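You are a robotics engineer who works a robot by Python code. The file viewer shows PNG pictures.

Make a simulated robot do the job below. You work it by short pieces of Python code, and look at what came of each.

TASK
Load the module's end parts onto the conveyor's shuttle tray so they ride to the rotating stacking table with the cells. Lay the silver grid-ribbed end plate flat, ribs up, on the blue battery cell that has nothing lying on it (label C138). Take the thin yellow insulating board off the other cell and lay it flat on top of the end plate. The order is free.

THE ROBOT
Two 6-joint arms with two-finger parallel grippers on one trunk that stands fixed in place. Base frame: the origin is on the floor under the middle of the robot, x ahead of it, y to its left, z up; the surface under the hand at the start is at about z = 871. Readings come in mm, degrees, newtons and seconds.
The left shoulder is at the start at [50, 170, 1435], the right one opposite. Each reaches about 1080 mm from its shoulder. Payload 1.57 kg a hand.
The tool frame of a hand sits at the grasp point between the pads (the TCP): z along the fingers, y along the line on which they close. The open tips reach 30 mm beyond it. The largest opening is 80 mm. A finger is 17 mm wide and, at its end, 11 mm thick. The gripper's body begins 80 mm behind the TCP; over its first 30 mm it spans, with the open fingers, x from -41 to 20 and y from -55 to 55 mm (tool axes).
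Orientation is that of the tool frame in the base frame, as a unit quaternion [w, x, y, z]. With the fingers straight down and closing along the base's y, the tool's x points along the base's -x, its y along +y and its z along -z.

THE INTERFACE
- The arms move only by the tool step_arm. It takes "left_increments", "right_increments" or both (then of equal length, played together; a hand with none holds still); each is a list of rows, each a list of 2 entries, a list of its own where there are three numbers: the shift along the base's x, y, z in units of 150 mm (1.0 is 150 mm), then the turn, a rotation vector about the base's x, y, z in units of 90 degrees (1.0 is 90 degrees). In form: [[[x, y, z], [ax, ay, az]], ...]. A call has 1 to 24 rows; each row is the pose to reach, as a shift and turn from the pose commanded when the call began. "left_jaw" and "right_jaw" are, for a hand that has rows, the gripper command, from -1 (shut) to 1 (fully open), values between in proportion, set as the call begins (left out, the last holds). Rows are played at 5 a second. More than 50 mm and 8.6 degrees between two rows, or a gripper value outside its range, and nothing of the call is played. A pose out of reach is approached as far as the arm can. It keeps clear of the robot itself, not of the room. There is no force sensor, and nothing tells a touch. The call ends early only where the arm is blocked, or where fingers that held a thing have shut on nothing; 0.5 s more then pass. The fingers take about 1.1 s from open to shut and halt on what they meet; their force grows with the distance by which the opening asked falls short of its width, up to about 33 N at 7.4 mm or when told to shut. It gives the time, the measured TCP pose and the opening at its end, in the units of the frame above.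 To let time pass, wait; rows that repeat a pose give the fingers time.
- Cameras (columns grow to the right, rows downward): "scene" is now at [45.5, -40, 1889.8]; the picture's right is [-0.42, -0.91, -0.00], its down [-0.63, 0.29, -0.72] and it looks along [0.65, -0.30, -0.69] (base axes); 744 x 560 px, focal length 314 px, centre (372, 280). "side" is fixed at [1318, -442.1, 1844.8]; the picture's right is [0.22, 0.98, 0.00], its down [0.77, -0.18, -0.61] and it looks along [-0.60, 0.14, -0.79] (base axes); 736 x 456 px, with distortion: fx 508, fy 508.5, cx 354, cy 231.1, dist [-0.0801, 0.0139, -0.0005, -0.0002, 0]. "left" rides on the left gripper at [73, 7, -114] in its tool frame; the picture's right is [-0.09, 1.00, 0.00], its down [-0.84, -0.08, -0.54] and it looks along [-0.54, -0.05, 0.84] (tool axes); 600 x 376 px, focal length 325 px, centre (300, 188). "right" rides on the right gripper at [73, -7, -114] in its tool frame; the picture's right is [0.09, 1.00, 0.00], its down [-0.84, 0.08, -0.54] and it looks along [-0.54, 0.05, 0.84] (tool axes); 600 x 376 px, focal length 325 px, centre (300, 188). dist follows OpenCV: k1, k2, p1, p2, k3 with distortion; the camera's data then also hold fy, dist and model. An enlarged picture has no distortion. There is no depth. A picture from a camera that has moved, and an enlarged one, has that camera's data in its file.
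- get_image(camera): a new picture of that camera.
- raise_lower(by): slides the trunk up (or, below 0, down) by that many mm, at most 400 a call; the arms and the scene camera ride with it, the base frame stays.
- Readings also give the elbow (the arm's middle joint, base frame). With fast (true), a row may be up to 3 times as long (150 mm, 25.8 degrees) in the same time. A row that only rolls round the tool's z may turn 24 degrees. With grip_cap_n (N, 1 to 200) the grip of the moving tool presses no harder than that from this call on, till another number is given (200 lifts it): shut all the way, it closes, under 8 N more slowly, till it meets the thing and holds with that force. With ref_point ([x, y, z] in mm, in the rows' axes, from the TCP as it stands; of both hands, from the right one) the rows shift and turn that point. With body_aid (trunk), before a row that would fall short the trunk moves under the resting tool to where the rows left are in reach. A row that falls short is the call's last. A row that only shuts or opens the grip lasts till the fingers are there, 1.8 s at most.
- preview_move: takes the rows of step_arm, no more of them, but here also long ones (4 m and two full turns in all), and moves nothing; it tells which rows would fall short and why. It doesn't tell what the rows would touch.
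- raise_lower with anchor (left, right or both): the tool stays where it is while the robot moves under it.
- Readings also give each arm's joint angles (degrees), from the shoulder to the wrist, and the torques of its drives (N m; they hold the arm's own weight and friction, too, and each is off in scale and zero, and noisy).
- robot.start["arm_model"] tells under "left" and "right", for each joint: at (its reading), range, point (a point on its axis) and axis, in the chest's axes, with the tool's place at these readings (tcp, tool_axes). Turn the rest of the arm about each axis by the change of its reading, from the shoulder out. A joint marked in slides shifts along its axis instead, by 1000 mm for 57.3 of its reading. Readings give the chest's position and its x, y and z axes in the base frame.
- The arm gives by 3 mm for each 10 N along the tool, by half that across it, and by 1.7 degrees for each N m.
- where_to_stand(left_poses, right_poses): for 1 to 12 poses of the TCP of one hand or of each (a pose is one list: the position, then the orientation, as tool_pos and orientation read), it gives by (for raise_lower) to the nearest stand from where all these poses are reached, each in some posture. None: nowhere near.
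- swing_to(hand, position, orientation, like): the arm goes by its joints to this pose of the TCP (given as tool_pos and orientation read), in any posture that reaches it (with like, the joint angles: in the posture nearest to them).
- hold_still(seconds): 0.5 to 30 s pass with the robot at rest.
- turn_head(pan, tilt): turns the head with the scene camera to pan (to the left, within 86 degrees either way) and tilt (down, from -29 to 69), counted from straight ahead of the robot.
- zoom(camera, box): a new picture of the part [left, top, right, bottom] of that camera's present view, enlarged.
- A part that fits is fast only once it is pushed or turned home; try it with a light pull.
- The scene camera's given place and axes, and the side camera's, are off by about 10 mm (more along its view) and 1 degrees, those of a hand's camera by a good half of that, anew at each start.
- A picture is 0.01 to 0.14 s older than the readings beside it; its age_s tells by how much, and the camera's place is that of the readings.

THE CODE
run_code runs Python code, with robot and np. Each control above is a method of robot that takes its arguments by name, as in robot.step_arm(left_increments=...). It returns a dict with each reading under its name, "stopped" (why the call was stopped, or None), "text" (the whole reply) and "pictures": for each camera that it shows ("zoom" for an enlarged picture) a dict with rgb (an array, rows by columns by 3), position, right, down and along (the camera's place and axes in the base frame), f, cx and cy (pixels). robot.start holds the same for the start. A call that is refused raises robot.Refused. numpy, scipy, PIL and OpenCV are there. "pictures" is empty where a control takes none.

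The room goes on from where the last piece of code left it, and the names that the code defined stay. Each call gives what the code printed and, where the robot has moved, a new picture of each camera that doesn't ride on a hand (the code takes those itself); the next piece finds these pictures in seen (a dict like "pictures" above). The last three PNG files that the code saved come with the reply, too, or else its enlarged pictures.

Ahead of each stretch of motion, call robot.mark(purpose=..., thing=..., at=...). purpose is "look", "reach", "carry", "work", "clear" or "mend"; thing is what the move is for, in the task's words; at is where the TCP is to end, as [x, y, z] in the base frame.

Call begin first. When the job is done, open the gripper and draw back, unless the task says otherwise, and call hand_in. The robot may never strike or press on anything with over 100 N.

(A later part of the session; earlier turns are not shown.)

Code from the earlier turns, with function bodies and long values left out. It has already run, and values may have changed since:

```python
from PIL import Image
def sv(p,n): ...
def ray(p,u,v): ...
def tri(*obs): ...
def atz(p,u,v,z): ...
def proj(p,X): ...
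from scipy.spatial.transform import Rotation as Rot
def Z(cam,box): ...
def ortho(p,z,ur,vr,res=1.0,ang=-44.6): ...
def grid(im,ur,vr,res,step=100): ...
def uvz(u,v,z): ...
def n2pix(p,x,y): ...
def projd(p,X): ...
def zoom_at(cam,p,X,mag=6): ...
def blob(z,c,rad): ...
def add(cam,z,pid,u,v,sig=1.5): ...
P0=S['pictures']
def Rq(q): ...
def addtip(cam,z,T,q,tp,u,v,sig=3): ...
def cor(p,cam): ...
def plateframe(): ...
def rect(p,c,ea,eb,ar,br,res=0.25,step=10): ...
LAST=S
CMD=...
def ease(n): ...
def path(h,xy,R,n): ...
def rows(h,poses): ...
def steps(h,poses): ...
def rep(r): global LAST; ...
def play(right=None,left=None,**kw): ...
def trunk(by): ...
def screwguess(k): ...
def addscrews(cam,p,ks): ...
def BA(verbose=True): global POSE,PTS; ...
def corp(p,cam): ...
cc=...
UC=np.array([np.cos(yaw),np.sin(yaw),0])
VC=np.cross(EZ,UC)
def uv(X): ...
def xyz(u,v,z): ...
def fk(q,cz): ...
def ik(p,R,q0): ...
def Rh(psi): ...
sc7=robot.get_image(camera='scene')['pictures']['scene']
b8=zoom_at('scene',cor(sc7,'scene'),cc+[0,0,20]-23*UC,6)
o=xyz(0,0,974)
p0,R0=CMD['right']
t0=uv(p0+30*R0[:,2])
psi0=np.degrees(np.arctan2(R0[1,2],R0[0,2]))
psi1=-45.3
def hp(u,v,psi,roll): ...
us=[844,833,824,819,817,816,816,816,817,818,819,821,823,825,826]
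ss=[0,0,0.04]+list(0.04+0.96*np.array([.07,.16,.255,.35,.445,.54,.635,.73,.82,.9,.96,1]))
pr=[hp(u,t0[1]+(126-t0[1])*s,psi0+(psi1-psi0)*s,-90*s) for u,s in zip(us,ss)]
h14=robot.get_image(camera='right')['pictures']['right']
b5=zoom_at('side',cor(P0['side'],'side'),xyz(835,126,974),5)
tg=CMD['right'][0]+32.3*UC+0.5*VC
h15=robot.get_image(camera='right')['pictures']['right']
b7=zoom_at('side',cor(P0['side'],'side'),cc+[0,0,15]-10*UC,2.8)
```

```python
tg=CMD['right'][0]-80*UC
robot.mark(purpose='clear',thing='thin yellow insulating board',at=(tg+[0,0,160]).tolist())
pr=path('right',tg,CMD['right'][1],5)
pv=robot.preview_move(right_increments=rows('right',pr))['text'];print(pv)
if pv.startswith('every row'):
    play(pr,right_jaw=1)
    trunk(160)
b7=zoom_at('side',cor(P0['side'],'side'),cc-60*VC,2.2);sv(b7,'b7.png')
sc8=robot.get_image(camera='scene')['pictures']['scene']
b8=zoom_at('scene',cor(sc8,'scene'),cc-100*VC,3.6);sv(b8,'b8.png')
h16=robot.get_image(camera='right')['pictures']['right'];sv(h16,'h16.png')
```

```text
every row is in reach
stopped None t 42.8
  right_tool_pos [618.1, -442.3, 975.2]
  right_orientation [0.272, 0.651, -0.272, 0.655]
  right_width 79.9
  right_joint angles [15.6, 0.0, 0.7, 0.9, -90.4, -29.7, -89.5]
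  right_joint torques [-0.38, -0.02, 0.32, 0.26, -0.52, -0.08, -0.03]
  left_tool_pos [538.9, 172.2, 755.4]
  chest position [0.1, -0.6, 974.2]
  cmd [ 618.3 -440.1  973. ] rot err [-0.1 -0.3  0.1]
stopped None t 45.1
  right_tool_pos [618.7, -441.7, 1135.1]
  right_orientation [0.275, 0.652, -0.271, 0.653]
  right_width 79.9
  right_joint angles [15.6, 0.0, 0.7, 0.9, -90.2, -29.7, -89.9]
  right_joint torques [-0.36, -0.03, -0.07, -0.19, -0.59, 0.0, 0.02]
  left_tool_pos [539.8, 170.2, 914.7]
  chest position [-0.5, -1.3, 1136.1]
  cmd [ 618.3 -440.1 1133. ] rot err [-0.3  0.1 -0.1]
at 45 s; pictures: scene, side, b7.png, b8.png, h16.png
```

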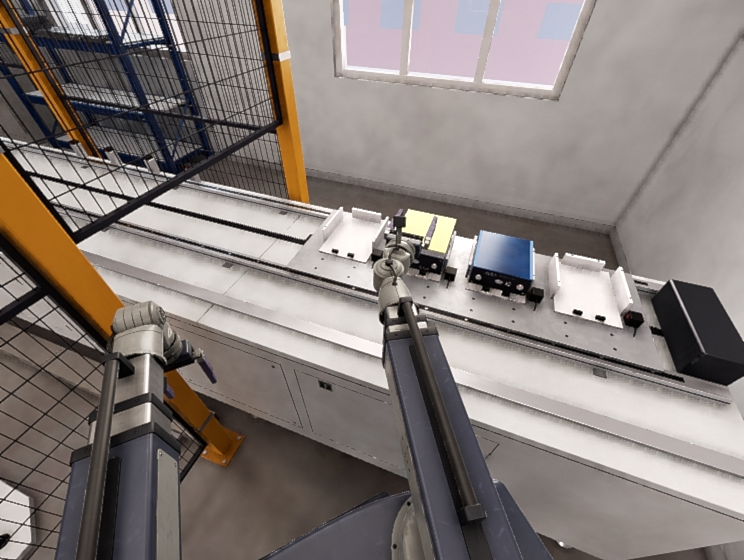

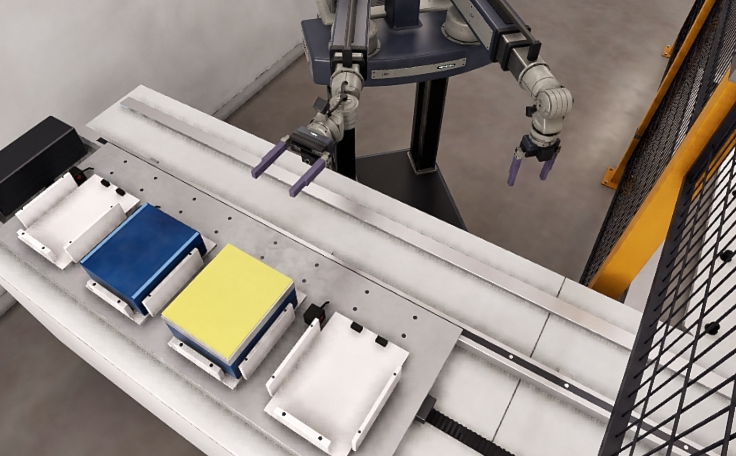

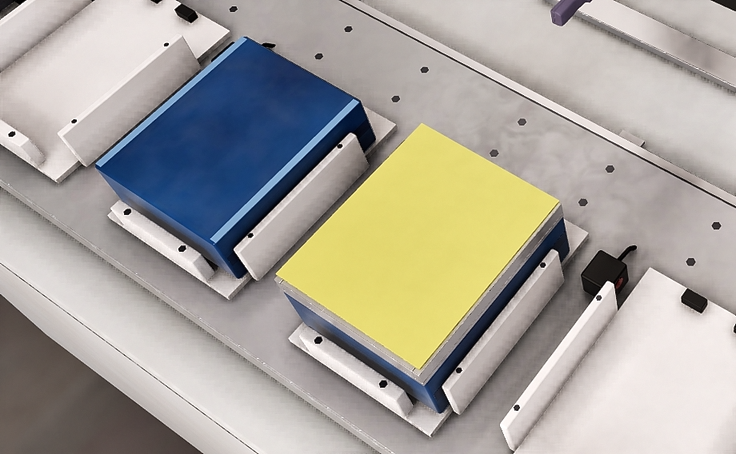

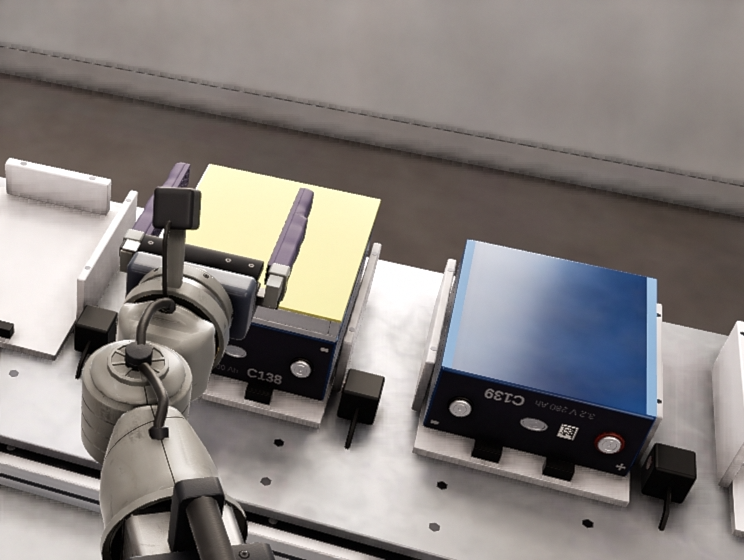

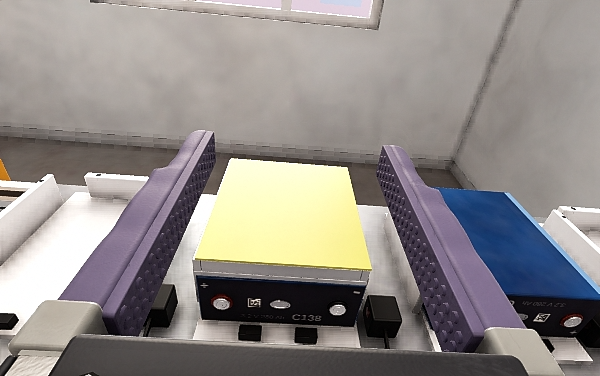

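Request:
hand_in()

```text
Handed in.
```

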